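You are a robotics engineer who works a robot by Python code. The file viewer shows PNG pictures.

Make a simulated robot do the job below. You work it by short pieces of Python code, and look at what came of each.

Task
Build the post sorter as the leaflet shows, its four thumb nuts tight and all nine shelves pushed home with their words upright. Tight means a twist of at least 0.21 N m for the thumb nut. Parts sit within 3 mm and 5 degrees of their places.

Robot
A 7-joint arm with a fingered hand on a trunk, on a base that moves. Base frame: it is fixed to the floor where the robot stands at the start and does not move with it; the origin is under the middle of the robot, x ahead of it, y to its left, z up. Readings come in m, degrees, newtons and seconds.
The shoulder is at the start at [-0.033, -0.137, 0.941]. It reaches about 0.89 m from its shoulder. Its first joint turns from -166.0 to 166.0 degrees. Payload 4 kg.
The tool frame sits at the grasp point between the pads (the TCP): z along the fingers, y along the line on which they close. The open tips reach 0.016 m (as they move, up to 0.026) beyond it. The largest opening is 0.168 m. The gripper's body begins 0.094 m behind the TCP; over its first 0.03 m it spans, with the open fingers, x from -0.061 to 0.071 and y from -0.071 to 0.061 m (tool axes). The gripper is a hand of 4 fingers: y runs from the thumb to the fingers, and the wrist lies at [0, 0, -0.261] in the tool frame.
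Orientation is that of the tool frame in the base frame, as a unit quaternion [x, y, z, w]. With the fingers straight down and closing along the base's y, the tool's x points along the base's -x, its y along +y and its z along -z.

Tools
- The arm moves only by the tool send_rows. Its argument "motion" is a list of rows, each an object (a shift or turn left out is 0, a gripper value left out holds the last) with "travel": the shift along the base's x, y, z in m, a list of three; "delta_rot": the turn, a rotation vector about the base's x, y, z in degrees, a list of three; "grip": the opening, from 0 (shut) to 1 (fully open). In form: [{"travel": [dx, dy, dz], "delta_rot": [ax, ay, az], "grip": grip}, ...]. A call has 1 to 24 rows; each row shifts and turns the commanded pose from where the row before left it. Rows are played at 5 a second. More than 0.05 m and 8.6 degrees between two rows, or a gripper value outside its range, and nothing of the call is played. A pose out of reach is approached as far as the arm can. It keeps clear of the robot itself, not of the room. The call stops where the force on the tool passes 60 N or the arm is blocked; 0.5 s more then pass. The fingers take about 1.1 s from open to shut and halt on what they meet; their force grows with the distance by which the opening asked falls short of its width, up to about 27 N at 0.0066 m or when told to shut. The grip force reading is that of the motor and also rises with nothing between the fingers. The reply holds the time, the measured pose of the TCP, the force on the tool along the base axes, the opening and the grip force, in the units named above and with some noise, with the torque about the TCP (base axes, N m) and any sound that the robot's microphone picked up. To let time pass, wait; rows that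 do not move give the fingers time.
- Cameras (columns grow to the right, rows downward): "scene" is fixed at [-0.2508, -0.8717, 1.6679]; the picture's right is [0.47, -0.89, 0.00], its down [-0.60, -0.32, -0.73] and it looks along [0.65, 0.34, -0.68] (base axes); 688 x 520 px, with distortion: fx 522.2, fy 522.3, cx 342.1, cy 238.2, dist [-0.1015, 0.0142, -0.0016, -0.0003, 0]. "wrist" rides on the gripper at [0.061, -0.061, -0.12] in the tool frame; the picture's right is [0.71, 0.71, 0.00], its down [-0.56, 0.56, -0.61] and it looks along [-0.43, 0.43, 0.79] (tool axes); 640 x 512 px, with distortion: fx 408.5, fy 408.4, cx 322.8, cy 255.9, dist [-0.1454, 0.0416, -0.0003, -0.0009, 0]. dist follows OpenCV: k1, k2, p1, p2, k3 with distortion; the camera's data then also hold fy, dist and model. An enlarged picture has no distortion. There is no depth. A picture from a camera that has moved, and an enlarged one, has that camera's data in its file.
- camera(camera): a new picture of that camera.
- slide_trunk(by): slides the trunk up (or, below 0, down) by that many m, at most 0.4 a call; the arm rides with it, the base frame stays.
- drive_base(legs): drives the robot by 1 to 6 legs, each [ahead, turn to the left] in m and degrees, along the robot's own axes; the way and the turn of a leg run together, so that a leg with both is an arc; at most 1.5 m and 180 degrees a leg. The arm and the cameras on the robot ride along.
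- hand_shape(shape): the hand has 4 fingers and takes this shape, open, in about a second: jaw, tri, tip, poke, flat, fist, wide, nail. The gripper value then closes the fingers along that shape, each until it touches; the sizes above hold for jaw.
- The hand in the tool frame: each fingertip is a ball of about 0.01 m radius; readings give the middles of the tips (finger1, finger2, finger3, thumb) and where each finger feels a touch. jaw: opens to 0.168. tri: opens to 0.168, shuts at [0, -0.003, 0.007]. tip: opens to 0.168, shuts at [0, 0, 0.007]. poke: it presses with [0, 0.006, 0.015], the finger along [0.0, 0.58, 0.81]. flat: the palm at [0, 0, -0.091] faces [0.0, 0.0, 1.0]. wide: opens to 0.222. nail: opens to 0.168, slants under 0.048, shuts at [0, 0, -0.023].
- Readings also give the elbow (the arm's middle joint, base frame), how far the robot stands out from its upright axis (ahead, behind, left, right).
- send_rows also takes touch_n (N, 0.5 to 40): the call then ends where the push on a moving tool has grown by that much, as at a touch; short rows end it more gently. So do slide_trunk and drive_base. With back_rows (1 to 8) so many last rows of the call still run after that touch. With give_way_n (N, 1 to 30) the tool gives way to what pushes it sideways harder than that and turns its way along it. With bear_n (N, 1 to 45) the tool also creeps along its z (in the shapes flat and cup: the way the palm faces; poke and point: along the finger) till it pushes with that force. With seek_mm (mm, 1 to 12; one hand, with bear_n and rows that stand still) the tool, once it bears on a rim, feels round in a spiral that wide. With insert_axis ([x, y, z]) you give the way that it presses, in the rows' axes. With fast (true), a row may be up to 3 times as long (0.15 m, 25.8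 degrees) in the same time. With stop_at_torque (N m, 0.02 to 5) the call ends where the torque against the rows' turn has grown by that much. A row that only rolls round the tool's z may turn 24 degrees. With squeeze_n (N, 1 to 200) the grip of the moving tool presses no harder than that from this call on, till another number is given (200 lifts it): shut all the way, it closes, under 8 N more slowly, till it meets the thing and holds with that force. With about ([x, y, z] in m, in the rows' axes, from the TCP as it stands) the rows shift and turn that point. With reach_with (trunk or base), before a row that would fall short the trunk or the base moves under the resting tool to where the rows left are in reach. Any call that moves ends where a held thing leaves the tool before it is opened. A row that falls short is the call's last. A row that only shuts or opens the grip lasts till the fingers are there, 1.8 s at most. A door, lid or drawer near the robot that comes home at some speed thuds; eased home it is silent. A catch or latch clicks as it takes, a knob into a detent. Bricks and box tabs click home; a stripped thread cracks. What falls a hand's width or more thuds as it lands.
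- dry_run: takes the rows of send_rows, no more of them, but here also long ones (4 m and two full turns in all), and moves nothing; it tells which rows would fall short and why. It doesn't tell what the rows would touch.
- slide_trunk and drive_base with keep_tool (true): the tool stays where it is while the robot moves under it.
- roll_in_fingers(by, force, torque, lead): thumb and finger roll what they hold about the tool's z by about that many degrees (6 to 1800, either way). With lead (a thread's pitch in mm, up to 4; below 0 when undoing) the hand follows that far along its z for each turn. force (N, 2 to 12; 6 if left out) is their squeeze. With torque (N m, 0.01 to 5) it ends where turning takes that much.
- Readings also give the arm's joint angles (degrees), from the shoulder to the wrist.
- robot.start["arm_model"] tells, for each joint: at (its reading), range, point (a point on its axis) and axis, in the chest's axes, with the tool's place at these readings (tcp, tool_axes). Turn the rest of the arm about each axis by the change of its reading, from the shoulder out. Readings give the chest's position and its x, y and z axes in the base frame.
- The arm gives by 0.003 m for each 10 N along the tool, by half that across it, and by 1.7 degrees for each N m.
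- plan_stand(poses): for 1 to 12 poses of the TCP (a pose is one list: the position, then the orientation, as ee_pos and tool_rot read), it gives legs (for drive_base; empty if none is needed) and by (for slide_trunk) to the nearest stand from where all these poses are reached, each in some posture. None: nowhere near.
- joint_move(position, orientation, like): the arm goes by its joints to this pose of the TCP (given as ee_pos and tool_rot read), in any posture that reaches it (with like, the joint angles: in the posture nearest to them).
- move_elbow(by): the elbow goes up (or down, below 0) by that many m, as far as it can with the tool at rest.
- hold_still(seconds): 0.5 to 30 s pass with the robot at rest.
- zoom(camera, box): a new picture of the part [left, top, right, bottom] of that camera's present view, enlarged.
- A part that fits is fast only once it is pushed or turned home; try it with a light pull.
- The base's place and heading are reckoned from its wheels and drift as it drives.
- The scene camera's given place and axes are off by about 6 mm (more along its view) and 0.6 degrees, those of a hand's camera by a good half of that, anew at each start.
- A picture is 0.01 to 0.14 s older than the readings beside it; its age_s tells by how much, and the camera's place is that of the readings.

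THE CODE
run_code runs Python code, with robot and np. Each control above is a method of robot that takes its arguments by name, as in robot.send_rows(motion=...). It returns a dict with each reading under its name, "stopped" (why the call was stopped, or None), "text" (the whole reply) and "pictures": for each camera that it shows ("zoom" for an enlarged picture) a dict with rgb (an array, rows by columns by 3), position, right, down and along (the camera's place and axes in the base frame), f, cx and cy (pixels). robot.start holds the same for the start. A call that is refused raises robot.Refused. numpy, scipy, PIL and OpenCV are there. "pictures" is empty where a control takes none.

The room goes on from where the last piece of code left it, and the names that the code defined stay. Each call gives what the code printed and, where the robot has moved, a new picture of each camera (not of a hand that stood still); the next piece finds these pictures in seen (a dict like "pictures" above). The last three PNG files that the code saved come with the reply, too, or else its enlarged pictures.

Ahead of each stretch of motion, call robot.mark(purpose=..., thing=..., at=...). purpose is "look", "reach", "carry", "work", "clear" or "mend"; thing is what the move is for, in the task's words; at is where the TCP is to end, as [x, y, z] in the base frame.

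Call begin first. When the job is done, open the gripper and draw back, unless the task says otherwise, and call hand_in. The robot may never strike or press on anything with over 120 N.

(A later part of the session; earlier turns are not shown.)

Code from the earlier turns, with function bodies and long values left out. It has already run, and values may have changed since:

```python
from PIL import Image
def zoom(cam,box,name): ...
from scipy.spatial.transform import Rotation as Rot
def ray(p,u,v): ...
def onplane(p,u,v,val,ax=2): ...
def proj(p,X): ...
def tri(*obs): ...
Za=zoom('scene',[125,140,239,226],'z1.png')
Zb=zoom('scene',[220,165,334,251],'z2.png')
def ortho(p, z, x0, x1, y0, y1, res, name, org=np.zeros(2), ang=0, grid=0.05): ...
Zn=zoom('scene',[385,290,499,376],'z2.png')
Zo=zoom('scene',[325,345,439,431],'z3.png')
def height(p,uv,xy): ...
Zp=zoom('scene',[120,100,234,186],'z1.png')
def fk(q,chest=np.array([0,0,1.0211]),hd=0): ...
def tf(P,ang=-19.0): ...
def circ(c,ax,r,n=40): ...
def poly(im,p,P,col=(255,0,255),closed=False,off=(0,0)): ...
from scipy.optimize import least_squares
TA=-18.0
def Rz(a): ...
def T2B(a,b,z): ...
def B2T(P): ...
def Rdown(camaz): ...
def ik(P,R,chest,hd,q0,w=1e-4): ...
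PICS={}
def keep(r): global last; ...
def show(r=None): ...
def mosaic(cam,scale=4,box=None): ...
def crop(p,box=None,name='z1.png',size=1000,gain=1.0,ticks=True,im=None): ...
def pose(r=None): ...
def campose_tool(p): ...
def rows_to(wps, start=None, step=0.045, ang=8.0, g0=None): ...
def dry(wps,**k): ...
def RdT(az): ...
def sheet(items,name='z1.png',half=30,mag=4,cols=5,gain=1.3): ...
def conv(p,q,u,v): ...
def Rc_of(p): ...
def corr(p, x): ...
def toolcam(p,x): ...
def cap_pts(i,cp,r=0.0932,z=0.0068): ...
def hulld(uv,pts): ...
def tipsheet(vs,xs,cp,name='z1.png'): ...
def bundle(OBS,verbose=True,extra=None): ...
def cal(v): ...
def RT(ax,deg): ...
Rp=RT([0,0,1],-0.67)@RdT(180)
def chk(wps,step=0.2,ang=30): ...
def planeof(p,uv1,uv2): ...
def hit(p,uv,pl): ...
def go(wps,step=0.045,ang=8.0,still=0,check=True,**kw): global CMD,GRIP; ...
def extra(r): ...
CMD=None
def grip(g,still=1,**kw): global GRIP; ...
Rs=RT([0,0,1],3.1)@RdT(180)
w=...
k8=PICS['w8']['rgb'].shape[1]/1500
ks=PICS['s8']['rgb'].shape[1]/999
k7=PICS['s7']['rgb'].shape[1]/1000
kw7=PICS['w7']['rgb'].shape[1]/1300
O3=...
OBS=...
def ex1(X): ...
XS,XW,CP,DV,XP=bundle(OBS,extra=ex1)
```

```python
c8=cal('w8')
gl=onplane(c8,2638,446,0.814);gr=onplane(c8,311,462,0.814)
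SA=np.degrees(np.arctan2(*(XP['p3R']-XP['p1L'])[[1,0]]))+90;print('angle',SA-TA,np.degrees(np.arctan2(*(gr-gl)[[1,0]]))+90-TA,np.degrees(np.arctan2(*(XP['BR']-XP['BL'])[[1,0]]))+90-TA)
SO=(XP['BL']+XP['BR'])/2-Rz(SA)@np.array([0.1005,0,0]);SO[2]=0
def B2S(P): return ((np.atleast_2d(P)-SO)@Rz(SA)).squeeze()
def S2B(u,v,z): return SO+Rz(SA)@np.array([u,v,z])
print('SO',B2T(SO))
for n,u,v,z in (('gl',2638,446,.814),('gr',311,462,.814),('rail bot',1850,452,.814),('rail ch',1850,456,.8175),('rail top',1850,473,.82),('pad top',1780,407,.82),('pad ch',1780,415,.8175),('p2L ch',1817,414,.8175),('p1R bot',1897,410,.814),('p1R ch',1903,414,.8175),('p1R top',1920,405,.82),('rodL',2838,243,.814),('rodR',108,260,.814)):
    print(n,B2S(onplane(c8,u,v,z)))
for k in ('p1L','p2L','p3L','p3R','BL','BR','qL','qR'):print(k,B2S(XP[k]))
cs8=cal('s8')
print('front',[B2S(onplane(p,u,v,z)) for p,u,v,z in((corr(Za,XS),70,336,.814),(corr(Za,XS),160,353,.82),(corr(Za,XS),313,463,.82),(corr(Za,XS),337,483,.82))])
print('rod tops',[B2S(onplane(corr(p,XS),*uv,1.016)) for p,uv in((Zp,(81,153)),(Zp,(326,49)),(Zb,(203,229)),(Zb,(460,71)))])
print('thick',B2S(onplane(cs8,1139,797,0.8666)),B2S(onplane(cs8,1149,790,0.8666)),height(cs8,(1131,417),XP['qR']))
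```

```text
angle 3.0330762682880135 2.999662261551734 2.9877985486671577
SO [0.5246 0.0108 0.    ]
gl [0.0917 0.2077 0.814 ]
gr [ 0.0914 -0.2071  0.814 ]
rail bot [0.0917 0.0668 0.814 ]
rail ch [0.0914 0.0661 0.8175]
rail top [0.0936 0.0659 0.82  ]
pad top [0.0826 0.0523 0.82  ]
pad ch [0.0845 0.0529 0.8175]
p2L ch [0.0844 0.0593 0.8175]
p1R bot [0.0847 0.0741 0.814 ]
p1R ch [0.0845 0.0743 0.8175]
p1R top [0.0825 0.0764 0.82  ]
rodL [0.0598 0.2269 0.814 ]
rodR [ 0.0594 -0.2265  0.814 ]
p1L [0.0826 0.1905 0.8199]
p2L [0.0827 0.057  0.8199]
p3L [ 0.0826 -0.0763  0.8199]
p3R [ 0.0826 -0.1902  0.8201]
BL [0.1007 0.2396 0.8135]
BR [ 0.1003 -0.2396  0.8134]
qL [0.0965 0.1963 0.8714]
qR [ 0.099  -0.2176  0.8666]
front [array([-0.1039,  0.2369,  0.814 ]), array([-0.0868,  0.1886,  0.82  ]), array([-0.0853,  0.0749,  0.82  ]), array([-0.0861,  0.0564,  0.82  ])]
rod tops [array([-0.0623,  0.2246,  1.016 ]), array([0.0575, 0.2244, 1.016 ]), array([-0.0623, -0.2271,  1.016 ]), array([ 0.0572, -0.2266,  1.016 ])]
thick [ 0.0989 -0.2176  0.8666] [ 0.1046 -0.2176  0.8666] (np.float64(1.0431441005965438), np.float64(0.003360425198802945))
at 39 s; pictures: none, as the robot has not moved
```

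```python
def RS(rv): return Rot.from_rotvec(Rz(SA)@np.radians(np.array(rv,float))).as_matrix()
def dS(d): return Rz(SA)@np.array(d,float)
def relpose(d=(0,0,0),rv=(0,0,0),about=None,base=None):
    P,R=base or pose();Q=RS(rv);c=P if about is None else about
    return c+Q@(P-c)+dS(d),Q@R
def mv(wps,**k):
    global CMD
    CMD=None;return go(wps,**k)
c=S2B(0.1008,-0.01065,0.869)
P1,R1=relpose((0.088-0.1008,0.01065,0.826-0.869),(-0.6,0.25,-0.35),c)
r=mv([(P1+[0,0,0.015],R1,None,0.02),(P1,R1,None,0.008)],still=3)
PICS['w9']=mosaic('wrist',4,(0,40,640,200))
PICS['s9']=mosaic('scene',6,(170,110,340,270))
crop(PICS['w9'],name='z1.png',size=1500,gain=1.2);crop(PICS['s9'],name='z2.png',gain=1.2)
```

```text
t 40.9 stop None T [0.6113 0.0279 0.9624] F [0.1, 0.3, -2.7] M [-0.01, 0.02, 0.0] w 0.0119 gf 26.9 q [-32.9, 1.7, 17.3, 103.0, 0.0, 60.2, -15.2] chest z 1.0969
   ['mean force: [0.07, -0.37, -2.77]', 'touch: [[0.0067, 0.0052, 0.0048], [0.0046, 0.0094, 0.005], [-0.0086, -0.0033, 0.0053], [-0.0039, -0.007, 0.0051]]']
   err mm [0.2 1.5 0.3] deg [-0.07  0.4  -0.06] tips [[0.0127, -0.0007, 0.0057], [-0.0005, 0.0132, 0.005], [-0.0124, 0.0004, 0.0048], [0.0, -0.0105, 0.0046]]
at 41 s; pictures: scene, wrist, z1.png, z2.png
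```

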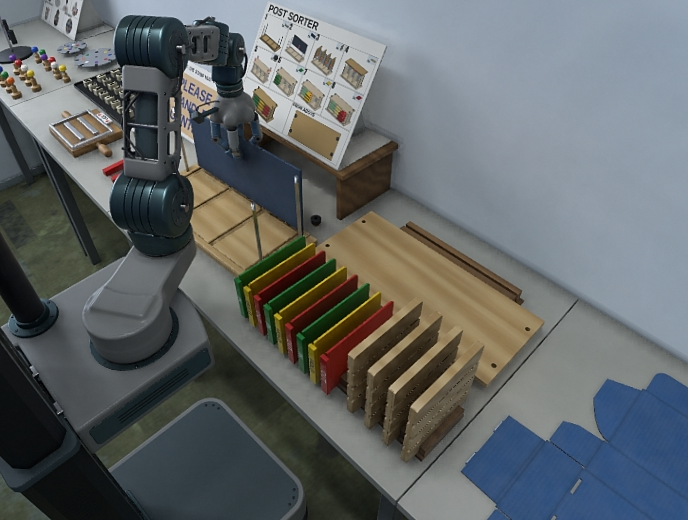

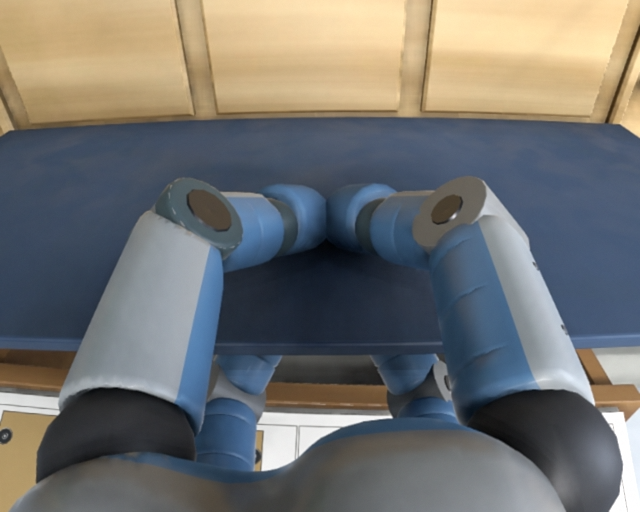

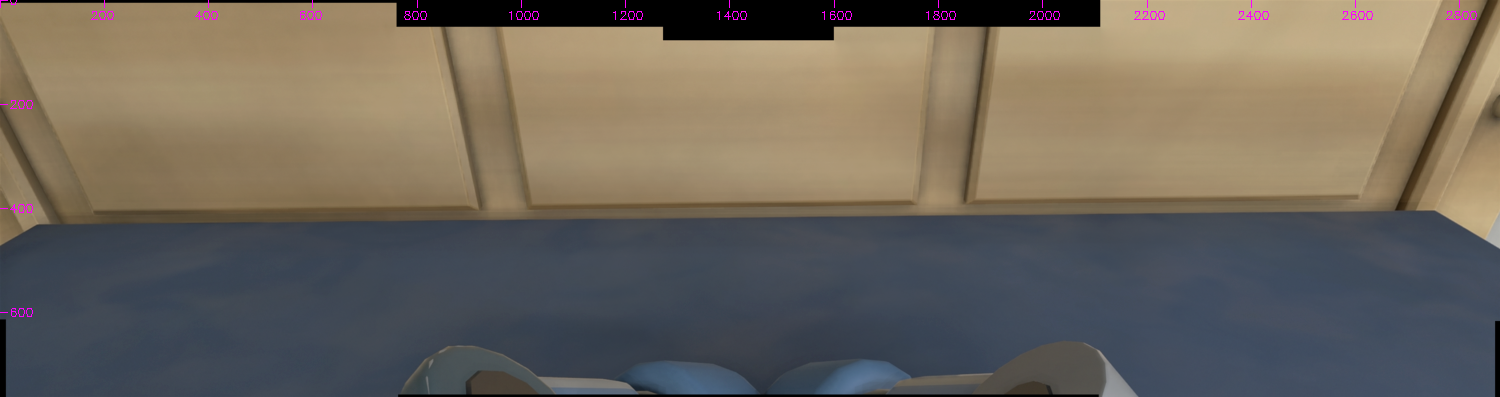

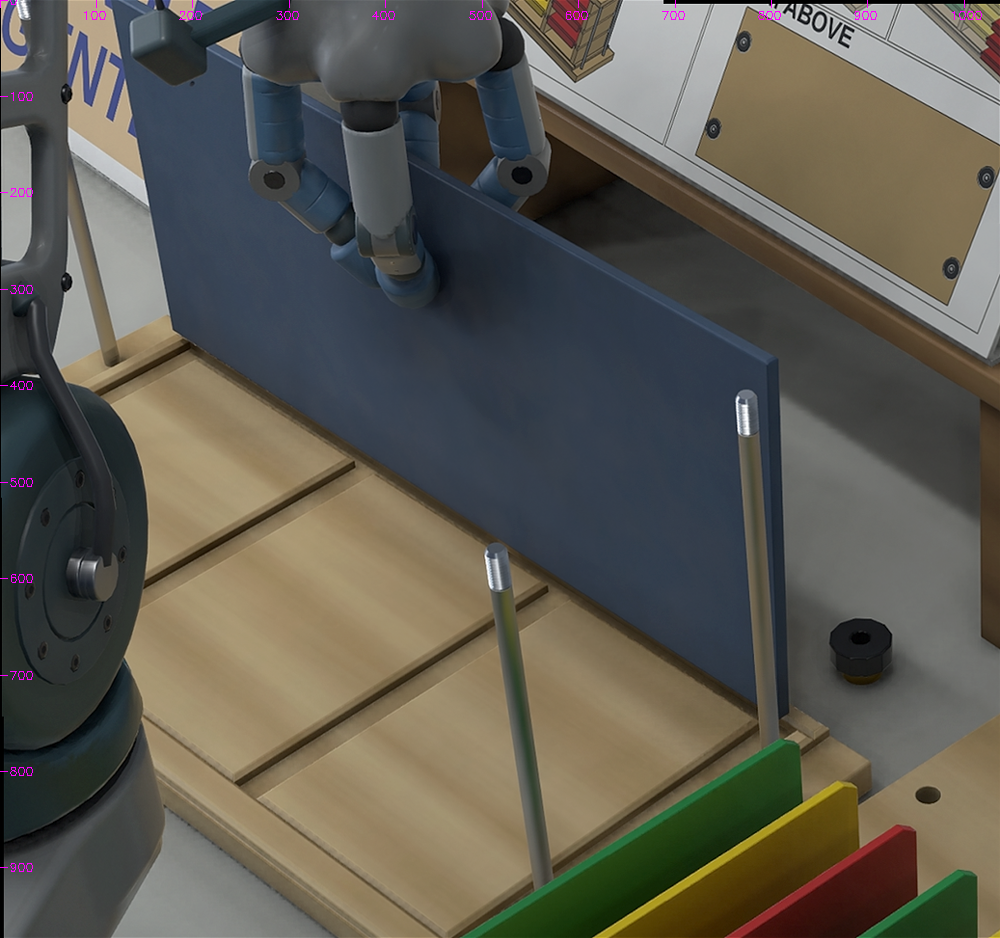

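```python
k9=PICS['w9']['rgb'].shape[1]/1500;ks=PICS['s9']['rgb'].shape[1]/1000
O3=[('p1L','w9',1358*k9,194*k9),('p2L','w9',913*k9,200*k9),('p3L','w9',468*k9,205*k9),('p3R','w9',96*k9,210*k9),('qL','w9',1435*k9,210*k9),('qR','w9',38*k9,225*k9),('qL','s9',173*ks,329*ks),('qRb','s9',788*ks,712*ks),('tq','s9',767*ks,364*ks)]
sheet(O3,cols=5,half=25)
```

```text
at 41 s; pictures: z1.png
```

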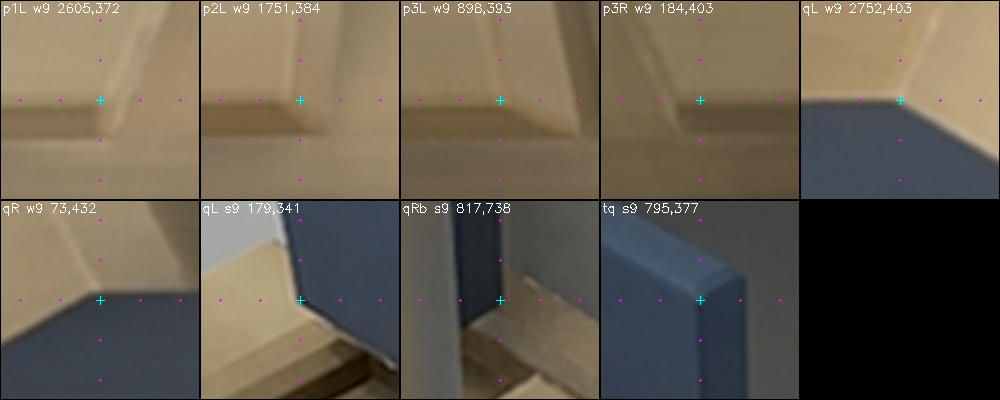

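```python
def pnp(v,pts,sp=0.0008,sr=0.003):
    p=PICS[v]
    def f(x):
        c=corr(corr(p,x),XW);return np.concatenate([(proj(c,X)[0]-uv)/1.0 for X,uv in pts]+[x[:3]/sp,x[3:]/sr])
    s=least_squares(f,np.zeros(6),x_scale=0.001);DV[v]=s.x;print('pnp',(s.x*1000).round(1),'res',s.fun[:-6].round(1))
pnp('w9',[(XP['p1L'],(2606,373)),(XP['p2L'],(1748,384)),(XP['p3L'],(898,394)),(XP['p3R'],(179,403))])
c9=cal('w9');cs=cal('s9')
qL,e=tri((c9,2752,403),(cs,178.5,342));print(B2S(qL),e)
o,d=ray(cs,817,740)
for z in (0.824,0.826,0.828): print(z,B2S(onplane(c9,72,430,z)),B2S(onplane(cs,817,740,z))-[0.006,0,0],B2S(onplane(c9,2752,403,z)))
print(B2S(onplane(cs,795,376,0.826+0.175)))
```

```text
pnp [ 0.3  0.2  0.8 -1.7  1.6 -2.1] res [-0.  -0.  -0.3 -0.1  0.6 -0.2 -0.1  0.3]
[0.0855 0.211  0.8256] [0.0001, 0.0001]
0.824 [ 0.0853 -0.2059  0.824 ] [ 0.0848 -0.2027  0.824 ] [0.0862 0.2122 0.824 ]
0.826 [ 0.0846 -0.2042  0.826 ] [ 0.0832 -0.2044  0.826 ] [0.0855 0.2106 0.826 ]
0.828 [ 0.0839 -0.2025  0.828 ] [ 0.0817 -0.206   0.828 ] [0.0848 0.209  0.828 ]
[ 0.0914 -0.2017  1.001 ]
at 41 s; pictures: none, as the robot has not moved
```

```python
c=S2B(0.088,0.0035,0.8255)
P1,R1=relpose((0,-0.0035,-0.003),(0,-0.9,0),c)
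r=mv([(P1,R1,None,0.003),(P1+[0,0,-0.012],R1,None,0.002)],touch_n=4,check=False)
PICS['w10']=mosaic('wrist',4,(0,70,640,170))
PICS['s10']=mosaic('scene',6,(170,110,340,270))
crop(PICS['w10'],name='z1.png',size=1500,gain=1.2);crop(PICS['s10'],name='z2.png',gain=1.2)
```

```text
t 42.8 stop stopped in row 7: the force on the tool changed by as much as was asked; the commanded pose now lies on the row's line, as far along as the tool got T [0.6089 0.0258 0.953 ] F [0.5, 0.8, -1.5] M [0.01, 0.01, 0.01] w 0.0118 gf 26.7 q [-33.1, 1.2, 16.8, 105.9, 1.5, 57.1, -15.9] chest z 1.0969
   ['touch: [[0.008, 0.0034, 0.005], [0.0041, 0.0088, 0.0053], [-0.0087, -0.0035, 0.0051], [-0.004, -0.0066, 0.0047]]', "stopped in row 7: the force on the tool changed by as much as was asked; the commanded pose now lies on the row's line, as far along as the tool got"]
   err mm [-0.4  1.6  5.6] deg [-0.24  0.    0.  ] tips [[0.0127, -0.0007, 0.0057], [-0.0005, 0.0132, 0.005], [-0.0124, 0.0004, 0.0048], [0.0, -0.0105, 0.0046]]
at 43 s; pictures: scene, wrist, z1.png, z2.png
```

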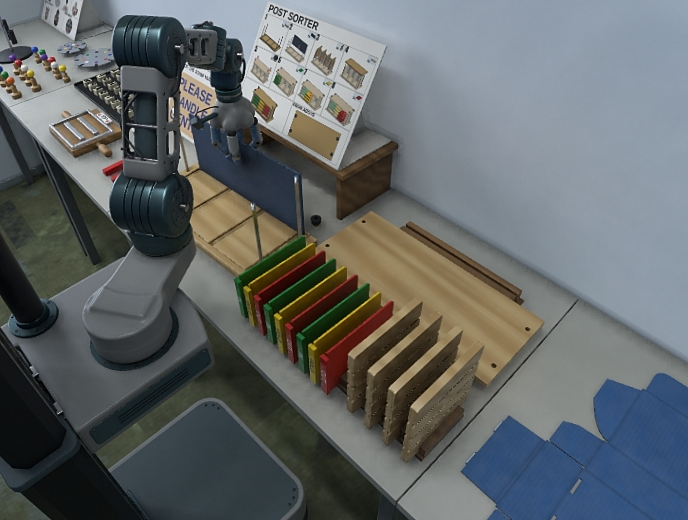

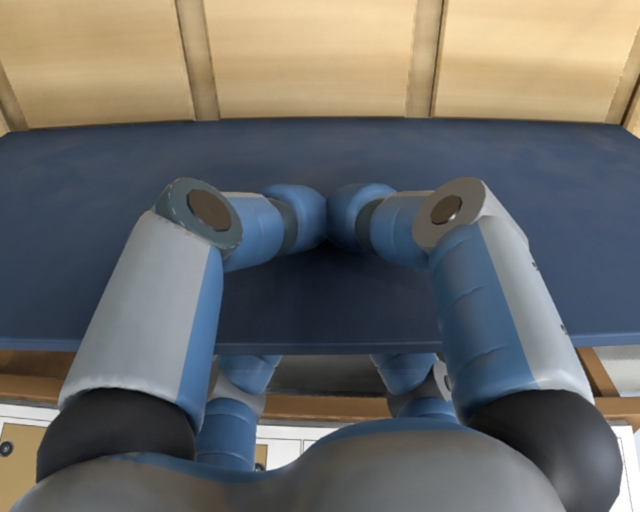

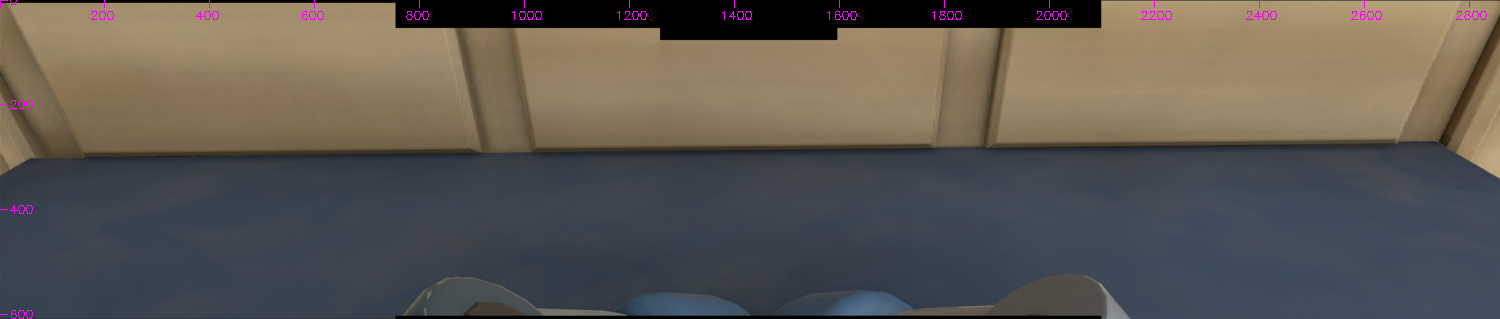

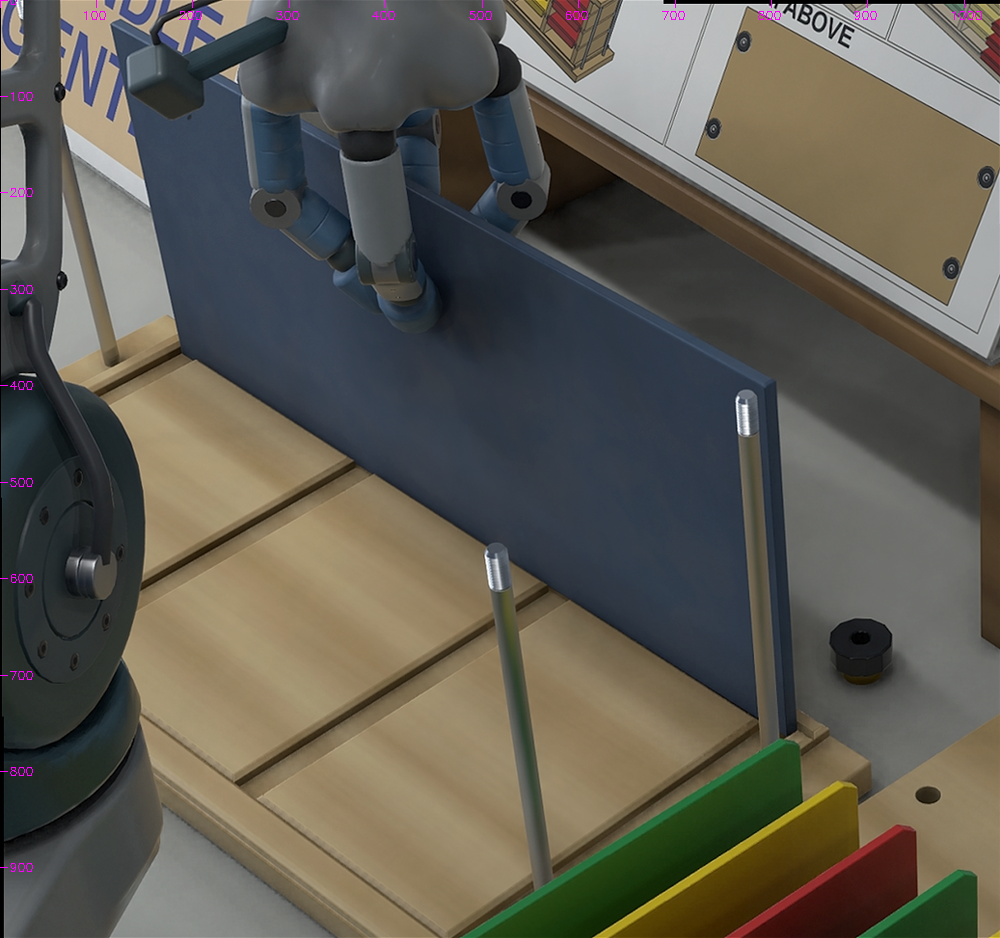

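```python
robot.mark(purpose='work',thing='back panel',at=(pose()[0]+[0,0,-0.002]).round(3).tolist())
P1,R1=relpose((0,0,-0.005))
r=mv([(P1,R1,None,0.001)],touch_n=9,check=False,still=0)
PICS['w10']=mosaic('wrist',4,(0,70,640,170))
PICS['s10']=mosaic('scene',6,(170,110,340,270))
crop(PICS['w10'],name='z1.png',size=1500,gain=1.2)
a=crop(PICS['s10'],(140,300,260,420),None,500);b_=crop(PICS['s10'],(760,690,880,810),None,500);c_=crop(PICS['s10'],(740,340,860,460),None,500);d_=crop(PICS['s10'],(70,0,190,120),None,500)
Image.fromarray(np.vstack([np.hstack([d_,c_]),np.hstack([a,b_])])).save('z2.png')
```

```text
t 44.6 stop stopped in row 5: the force on the tool changed by as much as was asked; the commanded pose now lies on the row's line, as far along as the tool got T [0.6075 0.026  0.9523] F [0.1, 2.2, -0.8] M [0.03, -0.01, -0.01] w 0.0119 gf 26.6 q [-33.1, 1.2, 16.4, 106.4, 1.4, 56.7, -15.8] chest z 1.0969
   ['touch: [[0.0075, 0.0042, 0.0052], [0.0038, 0.0093, 0.0045], [-0.009, -0.0036, 0.0056], [-0.0035, -0.0068, 0.0049]]', "stopped in row 5: the force on the tool changed by as much as was asked; the commanded pose now lies on the row's line, as far along as the tool got"]
   err mm [-1.4  0.2  4.3] deg [ 0.17 -0.27  0.1 ] tips [[0.0127, -0.0007, 0.0057], [-0.0005, 0.0132, 0.005], [-0.0124, 0.0004, 0.0048], [0.0, -0.0105, 0.0046]]
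at 45 s; pictures: scene, wrist, z1.png, z2.png
```

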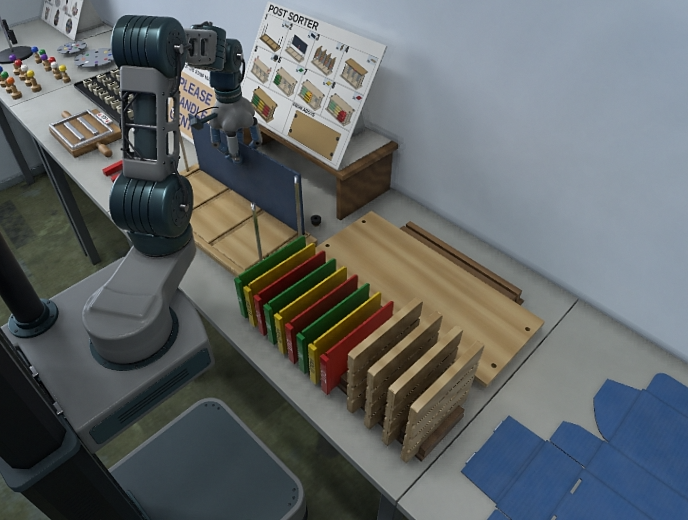

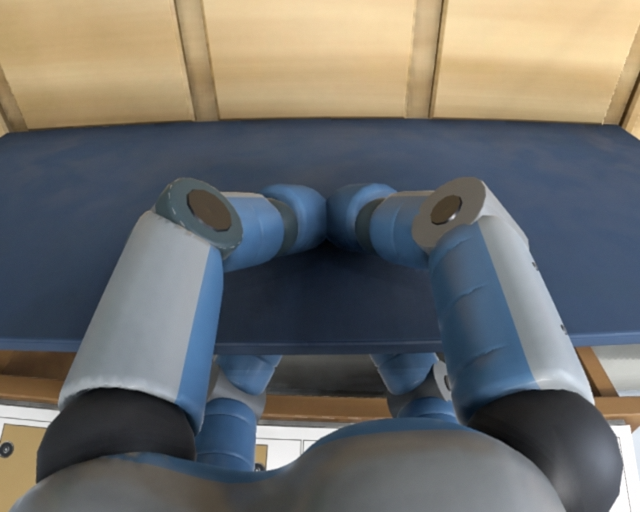

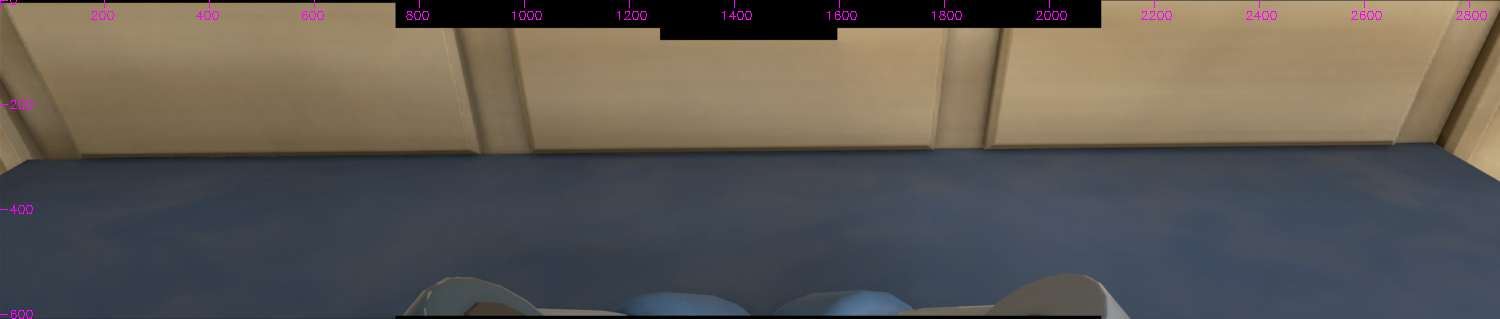

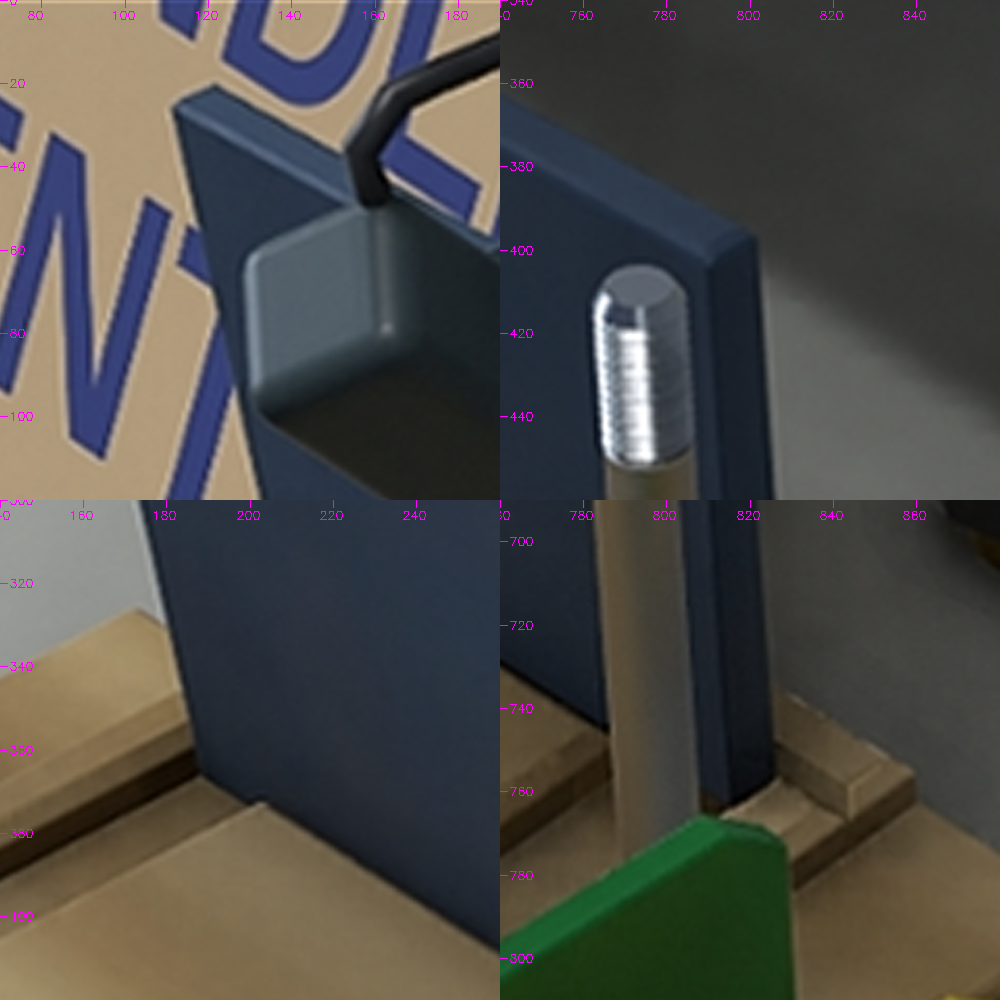

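```python
def onS(p,u,v,val,ax):
    o,d=ray(p,u,v);o=B2S(o);d=d@Rz(SA);return o+d*(val-o[ax])/d[ax]
cs=cal('s10')
print(onS(cs,111.5,24.5,0.207,1),onS(cs,188,366,0.207,1),onS(cs,790,403,-0.207,1),onS(cs,815,763,-0.207,1),onS(cs,802,397,-0.207,1),onS(cs,826,755,-0.207,1))
print('rod top',onS(cs,774,409.5,-0.2267,1))
```

```text
[0.0844 0.207  0.9919] [0.0854 0.207  0.8141] [ 0.0832 -0.207   0.9959] [ 0.085 -0.207  0.818] [ 0.0893 -0.207   0.9953] [ 0.0912 -0.207   0.8182]
rod top [ 0.0573 -0.2267  1.0165]
at 45 s; pictures: none, as the robot has not moved
```

```python
a=crop(PICS['w10'],(0,220,200,360),None,750,1.4);b_=crop(PICS['w10'],(2640,200,2840,340),None,750,1.1);c_=crop(PICS['w10'],(860,220,1060,360),None,750,1.3);d_=crop(PICS['w10'],(1740,210,1940,350),None,750,1.2)
Image.fromarray(np.vstack([np.hstack([a,b_]),np.hstack([c_,d_])])).save('z2.png')
```

```text
at 45 s; pictures: z2.png
```

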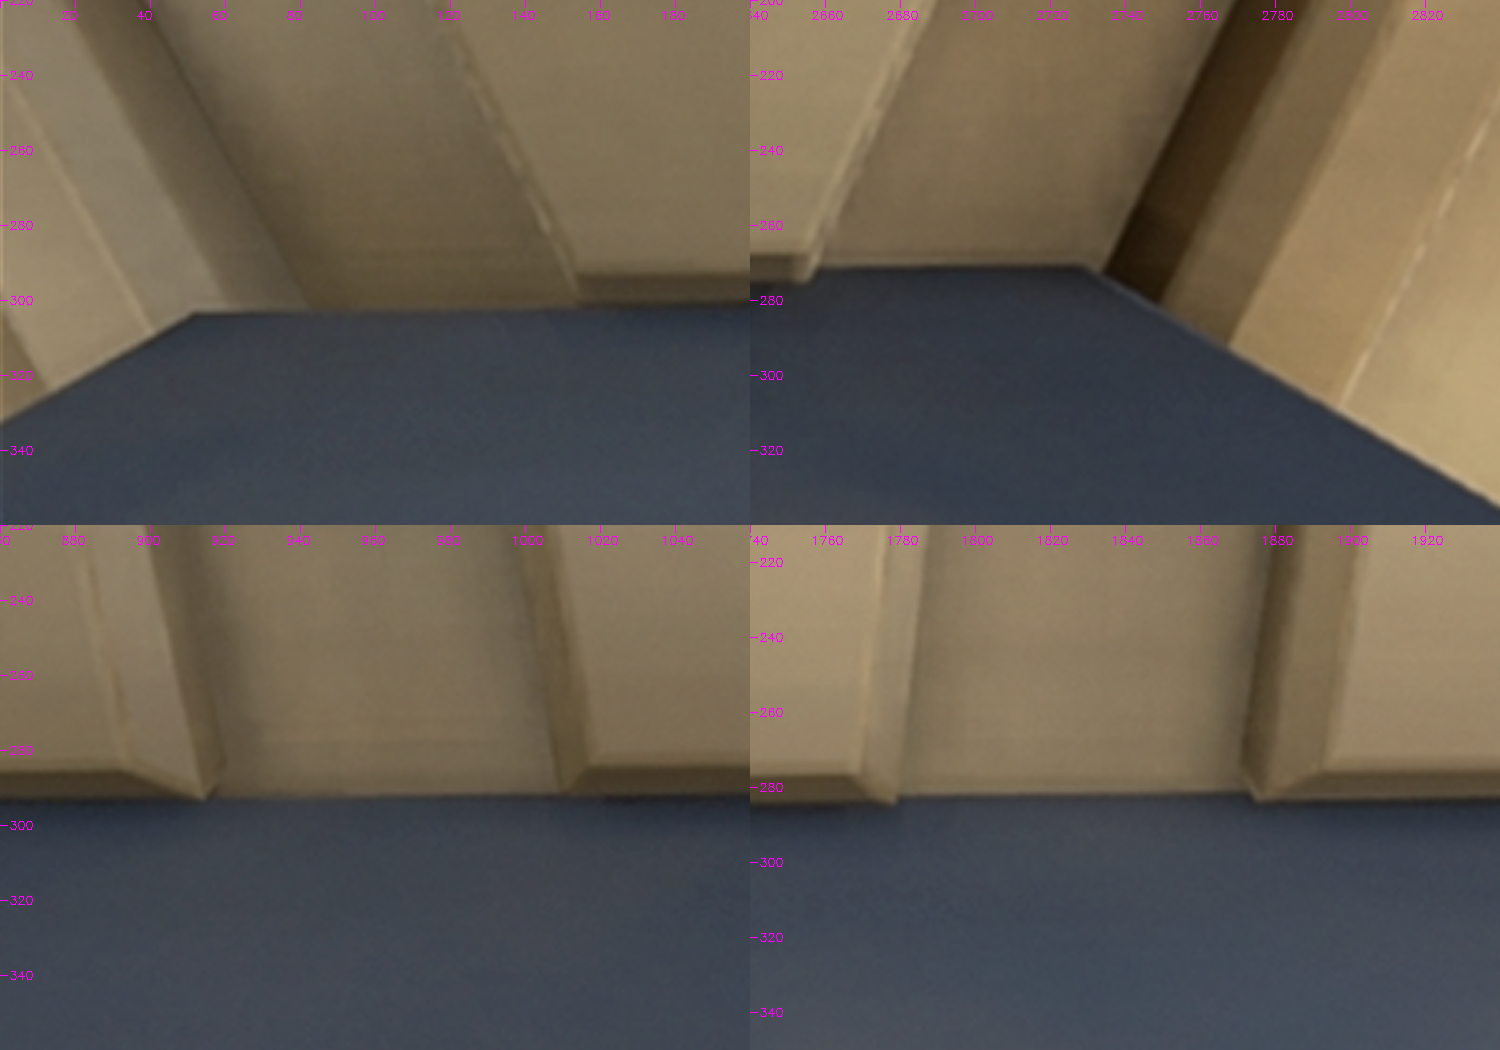

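```python
P1,R1=relpose((0,0.0014,0.0003))
P2,R2=relpose((0,0.0014,-0.001),(0.65,0,0),S2B(0.088,0.206,0.814))
r=mv([(P1,R1,None,0.001),(P2,R2,None,0.001)],check=False,still=2)
PICS['w10']=mosaic('wrist',4,(0,70,640,170))
a=crop(PICS['w10'],(0,220,200,360),None,750,1.4);b_=crop(PICS['w10'],(2640,200,2840,340),None,750,1.1)
Image.fromarray(np.hstack([a,b_])).save('z2.png')
```

```text
t 46.7 stop None T [0.6075 0.0261 0.952 ] F [0.5, 2.4, 8.0] M [-0.04, -0.01, 0.01] w 0.012 gf 27.2 q [-32.9, 1.4, 16.4, 106.6, 0.6, 56.3, -15.5] chest z 1.097
   ['mean force: [0.53, 1.66, 7.19]', 'touch: [[0.0076, 0.0043, 0.0052], [0.0043, 0.0089, 0.0052], [-0.0085, -0.0041, 0.0049], [-0.003, -0.0071, 0.0049]]']
   err mm [-0.   0.3  2.9] deg [-0.06 -0.04  0.  ] tips [[0.0127, -0.0007, 0.0057], [-0.0005, 0.0132, 0.005], [-0.0124, 0.0004, 0.0048], [0.0, -0.0105, 0.0046]]
at 47 s; pictures: scene, wrist, z2.png
```

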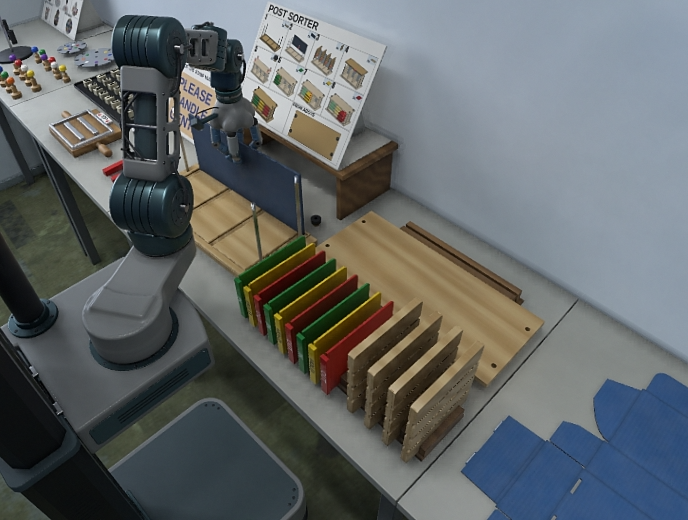

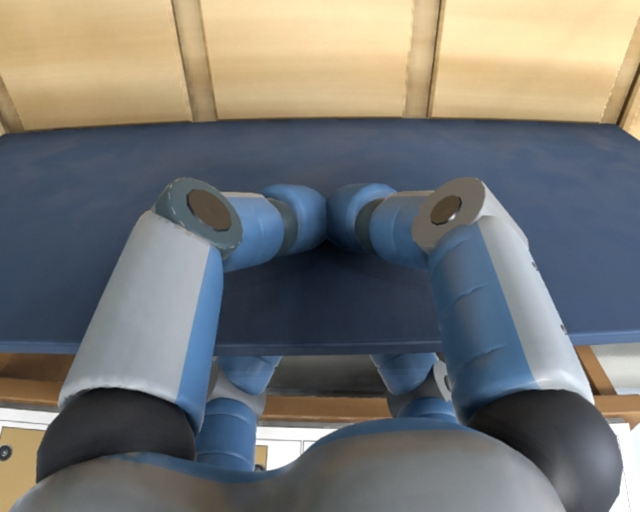

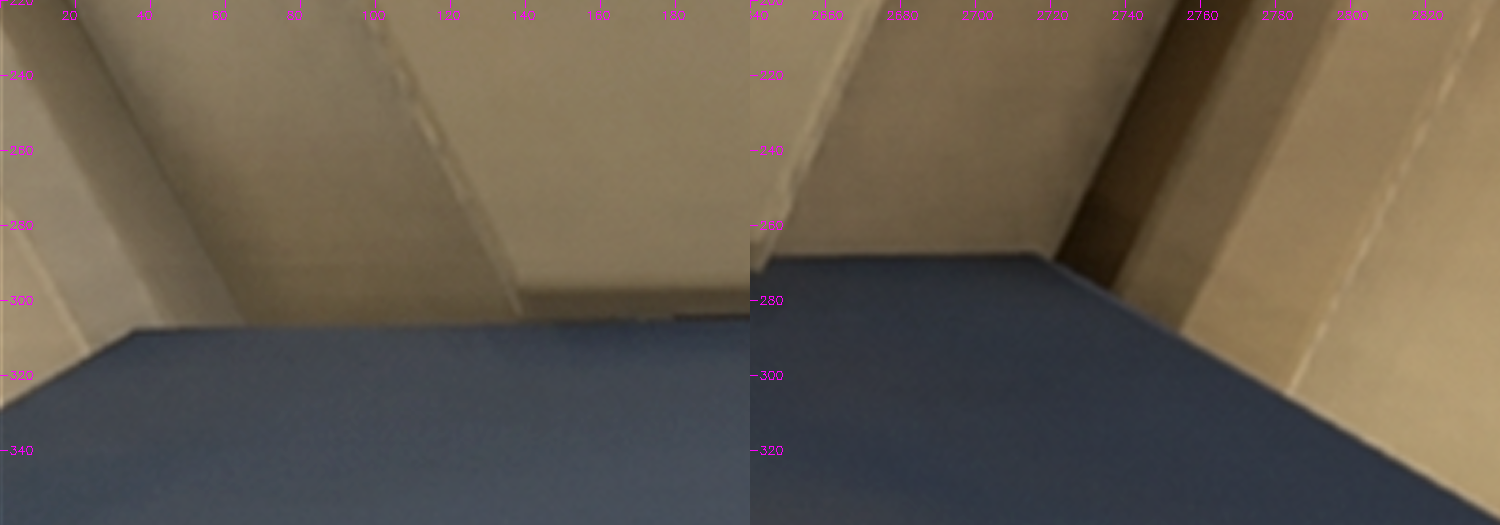

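```python
P1,R1=relpose((0,0.001,0.0027));P2,_=relpose((0,0.0028,0.0027));P3,_=relpose((0,0.0028,-0.0012))
r=mv([(P1,R1,None,0.003),(P2,R1,None,0.001),(P3,R1,None,0.001)],check=False,still=2)
PICS['w10']=mosaic('wrist',4,(0,70,640,170))
a=crop(PICS['w10'],(0,220,200,360),None,750,1.4);b_=crop(PICS['w10'],(2640,200,2840,340),None,750,1.1)
Image.fromarray(np.hstack([a,b_])).save('z2.png')
```

```text
t 49.0 stop None T [0.6092 0.0257 0.9496] F [-2.2, -3.7, 7.0] M [0.0, 0.01, 0.02] w 0.0125 gf 26.6 q [-32.9, 1.3, 17.0, 106.2, 0.5, 56.2, -15.4] chest z 1.097
   ['mean force: [-1.1, -3.67, 7.22]', 'touch: [[0.0068, 0.004, 0.0051], [0.0043, 0.0089, 0.0044], [-0.009, -0.0038, 0.0048], [-0.0048, -0.007, 0.0044]]']
   err mm [ 1.9 -3.2 -1.2] deg [0. 0. 0.] tips [[0.0127, -0.0007, 0.0057], [-0.0005, 0.0132, 0.005], [-0.0124, 0.0004, 0.0048], [0.0, -0.0105, 0.0046]]
at 49 s; pictures: scene, wrist, z2.png
```

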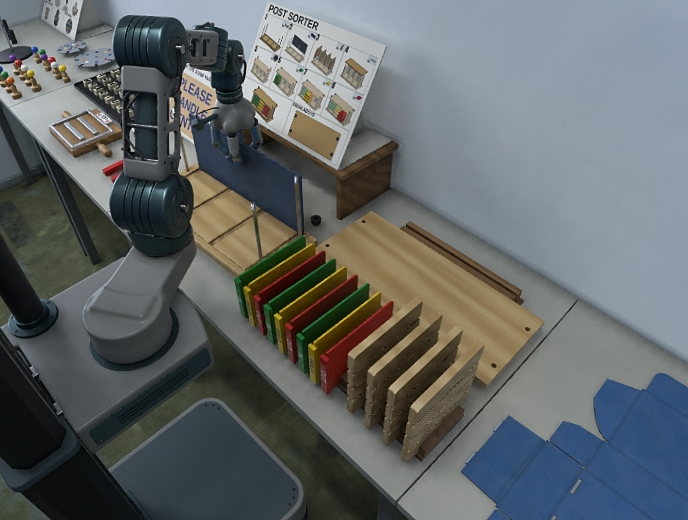

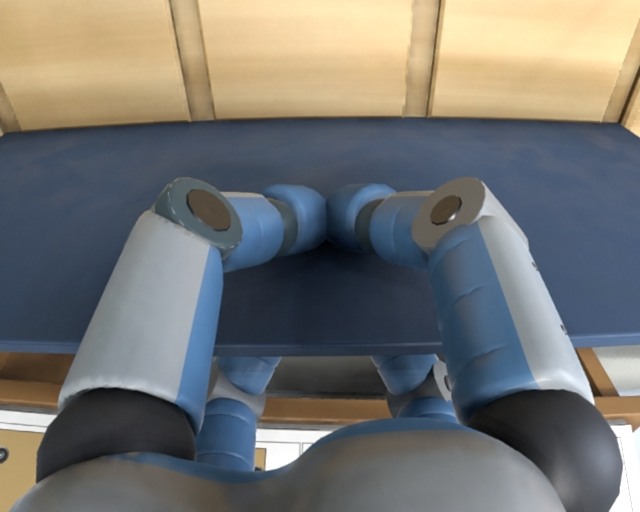

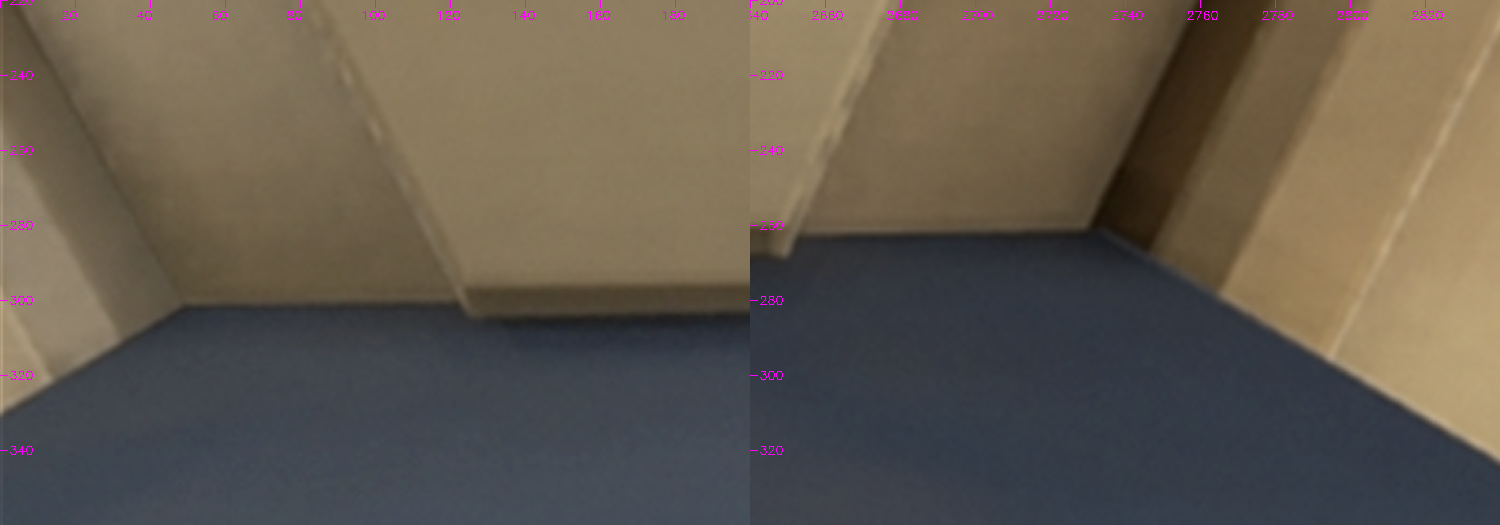

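```python
robot.mark(purpose='clear',thing='back panel',at=(pose()[0]+[0,0,0.1]).round(3).tolist())
P1,R1=relpose((-0.001,-0.001,0.0015))
r=mv([(P1,R1,None),(P1,R1,0.1),(P1,R1,0.2),(P1,R1,0.35),(P1+[0,0,0.03],R1,0.4,0.02),(P1+[0,0,0.1],R1,0.45,0.035)],check=False)
PICS['s11']=mosaic('scene',6,(170,110,340,270))
a=crop(PICS['s11'],(140,300,260,420),None,500);b_=crop(PICS['s11'],(760,690,880,810),None,500);c_=crop(PICS['s11'],(740,340,860,460),None,500);d_=crop(PICS['s11'],(70,0,190,120),None,500)
Image.fromarray(np.vstack([np.hstack([d_,c_]),np.hstack([a,b_])])).save('z2.png')
c2=cal('w2')
O=[('w1fL','w2',812,538),('w1fR','w2',731,535),('w2fL','w2',552,513),('w2fR','w2',468,510),('w3fL','w2',289,489),('w3fR','w2',203,484),('w1bL','w2',786,1232),('w1bR','w2',729,1229),('w2bL','w2',598,1220),('w3bL','w2',410,1208)]
for n,v,u,w_ in O: print(n,B2T(onplane(c2,u,w_,0.98)))
print(B2T(tri((c2,731,535),(corr(Zo,XS),178,85))[0]),B2T(tri((c2,468,510),(corr(Zo,XS),294,183))[0]),B2T(tri((c2,203,484),(corr(Zo,XS),421,291))[0]),B2T(tri((c2,729,1229),(corr(Zn,XS),226,70))[0]))
print([B2T(onplane(corr(Zo,XS),u,v,0.98)) for u,v in((178,85),(294,183),(421,291),(550,403))]);print([B2T(onplane(corr(Zn,XS),u,v,0.98)) for u,v in((226,70),(342,152),(465,239),(595,330))])
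```

```text
t 52.2 stop None T [0.6056 0.0276 1.047 ] F [0.7, -0.5, 0.5] M [0.02, 0.0, 0.01] w 0.074 gf 0.1 q [-32.5, 0.5, 10.1, 95.2, 1.1, 74.1, -15.6] chest z 1.0969
   err mm [-2.6  2.9 -4.1] deg [-0.09  0.14 -0.1 ] tips [[0.0479, 0.0002, 0.007], [-0.0002, 0.0468, 0.0072], [-0.0475, 0.0, 0.0075], [-0.0009, -0.0468, 0.0066]]
w1fL [ 0.3714 -0.5861  0.98  ]
w1fR [ 0.372  -0.5996  0.98  ]
w2fL [ 0.3706 -0.6292  0.98  ]
w2fR [ 0.3712 -0.6431  0.98  ]
w3fL [ 0.37  -0.672  0.98 ]
w3fR [ 0.3703 -0.6859  0.98  ]
w1bL [ 0.5401 -0.5885  0.98  ]
w1bR [ 0.5401 -0.6016  0.98  ]
w2bL [ 0.5395 -0.6316  0.98  ]
w3bL [ 0.5388 -0.674   0.98  ]
[ 0.3703 -0.5992  0.9828] [ 0.3691 -0.6418  0.9844] [ 0.3692 -0.6847  0.9827] [ 0.5375 -0.6013  0.9826]
[array([ 0.3711, -0.5979,  0.98  ]), array([ 0.371 , -0.6401,  0.98  ]), array([ 0.3706, -0.6838,  0.98  ]), array([ 0.3698, -0.7261,  0.98  ])]
[array([ 0.5396, -0.6   ,  0.98  ]), array([ 0.5391, -0.6426,  0.98  ]), array([ 0.5386, -0.6855,  0.98  ]), array([ 0.5384, -0.7283,  0.98  ])]
at 52 s; pictures: scene, wrist, z2.png
```

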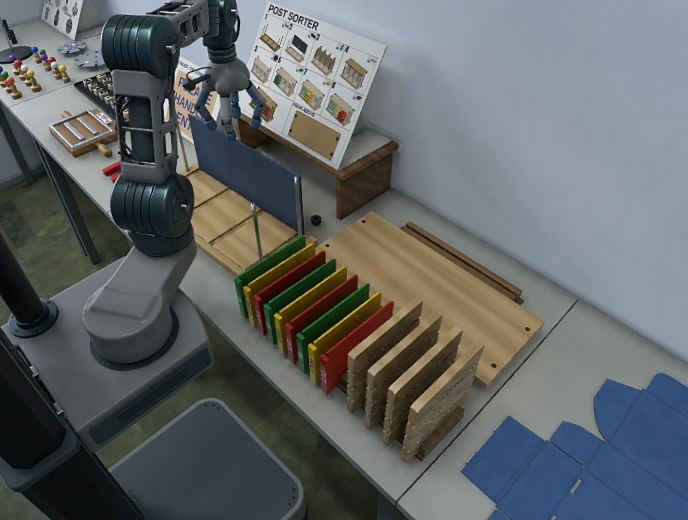

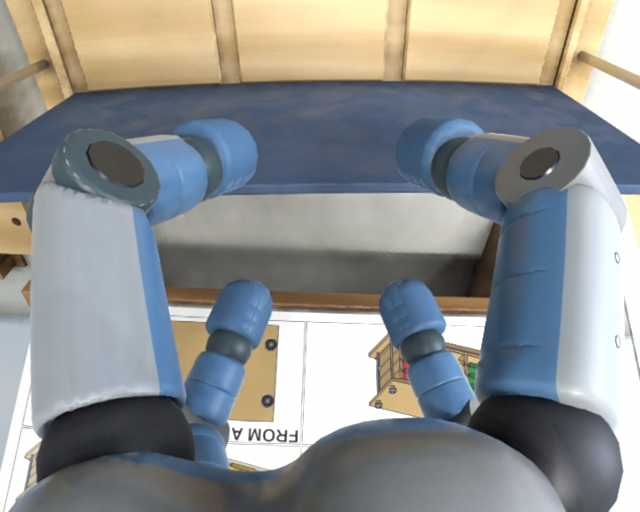

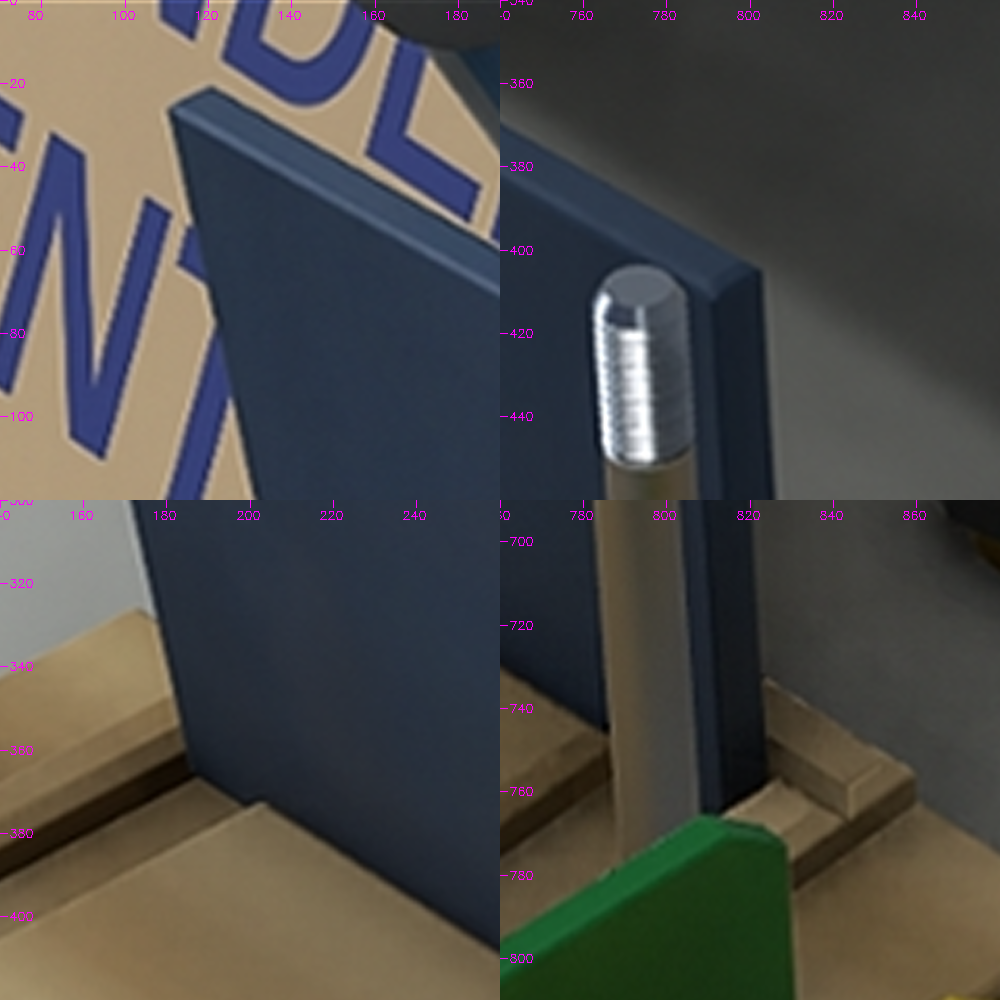

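```python
PICS['w11']=mosaic('wrist',4,(0,0,640,512))
im=PICS['w11']['rgb'][::-1,::-1].copy()
crop(PICS['w11'],(600,100,2300,1100),'z1.png',1300,im=im,ticks=False)
crop(PICS['w11'],(0,0,2900,900),'z2.png',1500)
```

```text
at 52 s; pictures: z1.png, z2.png
```

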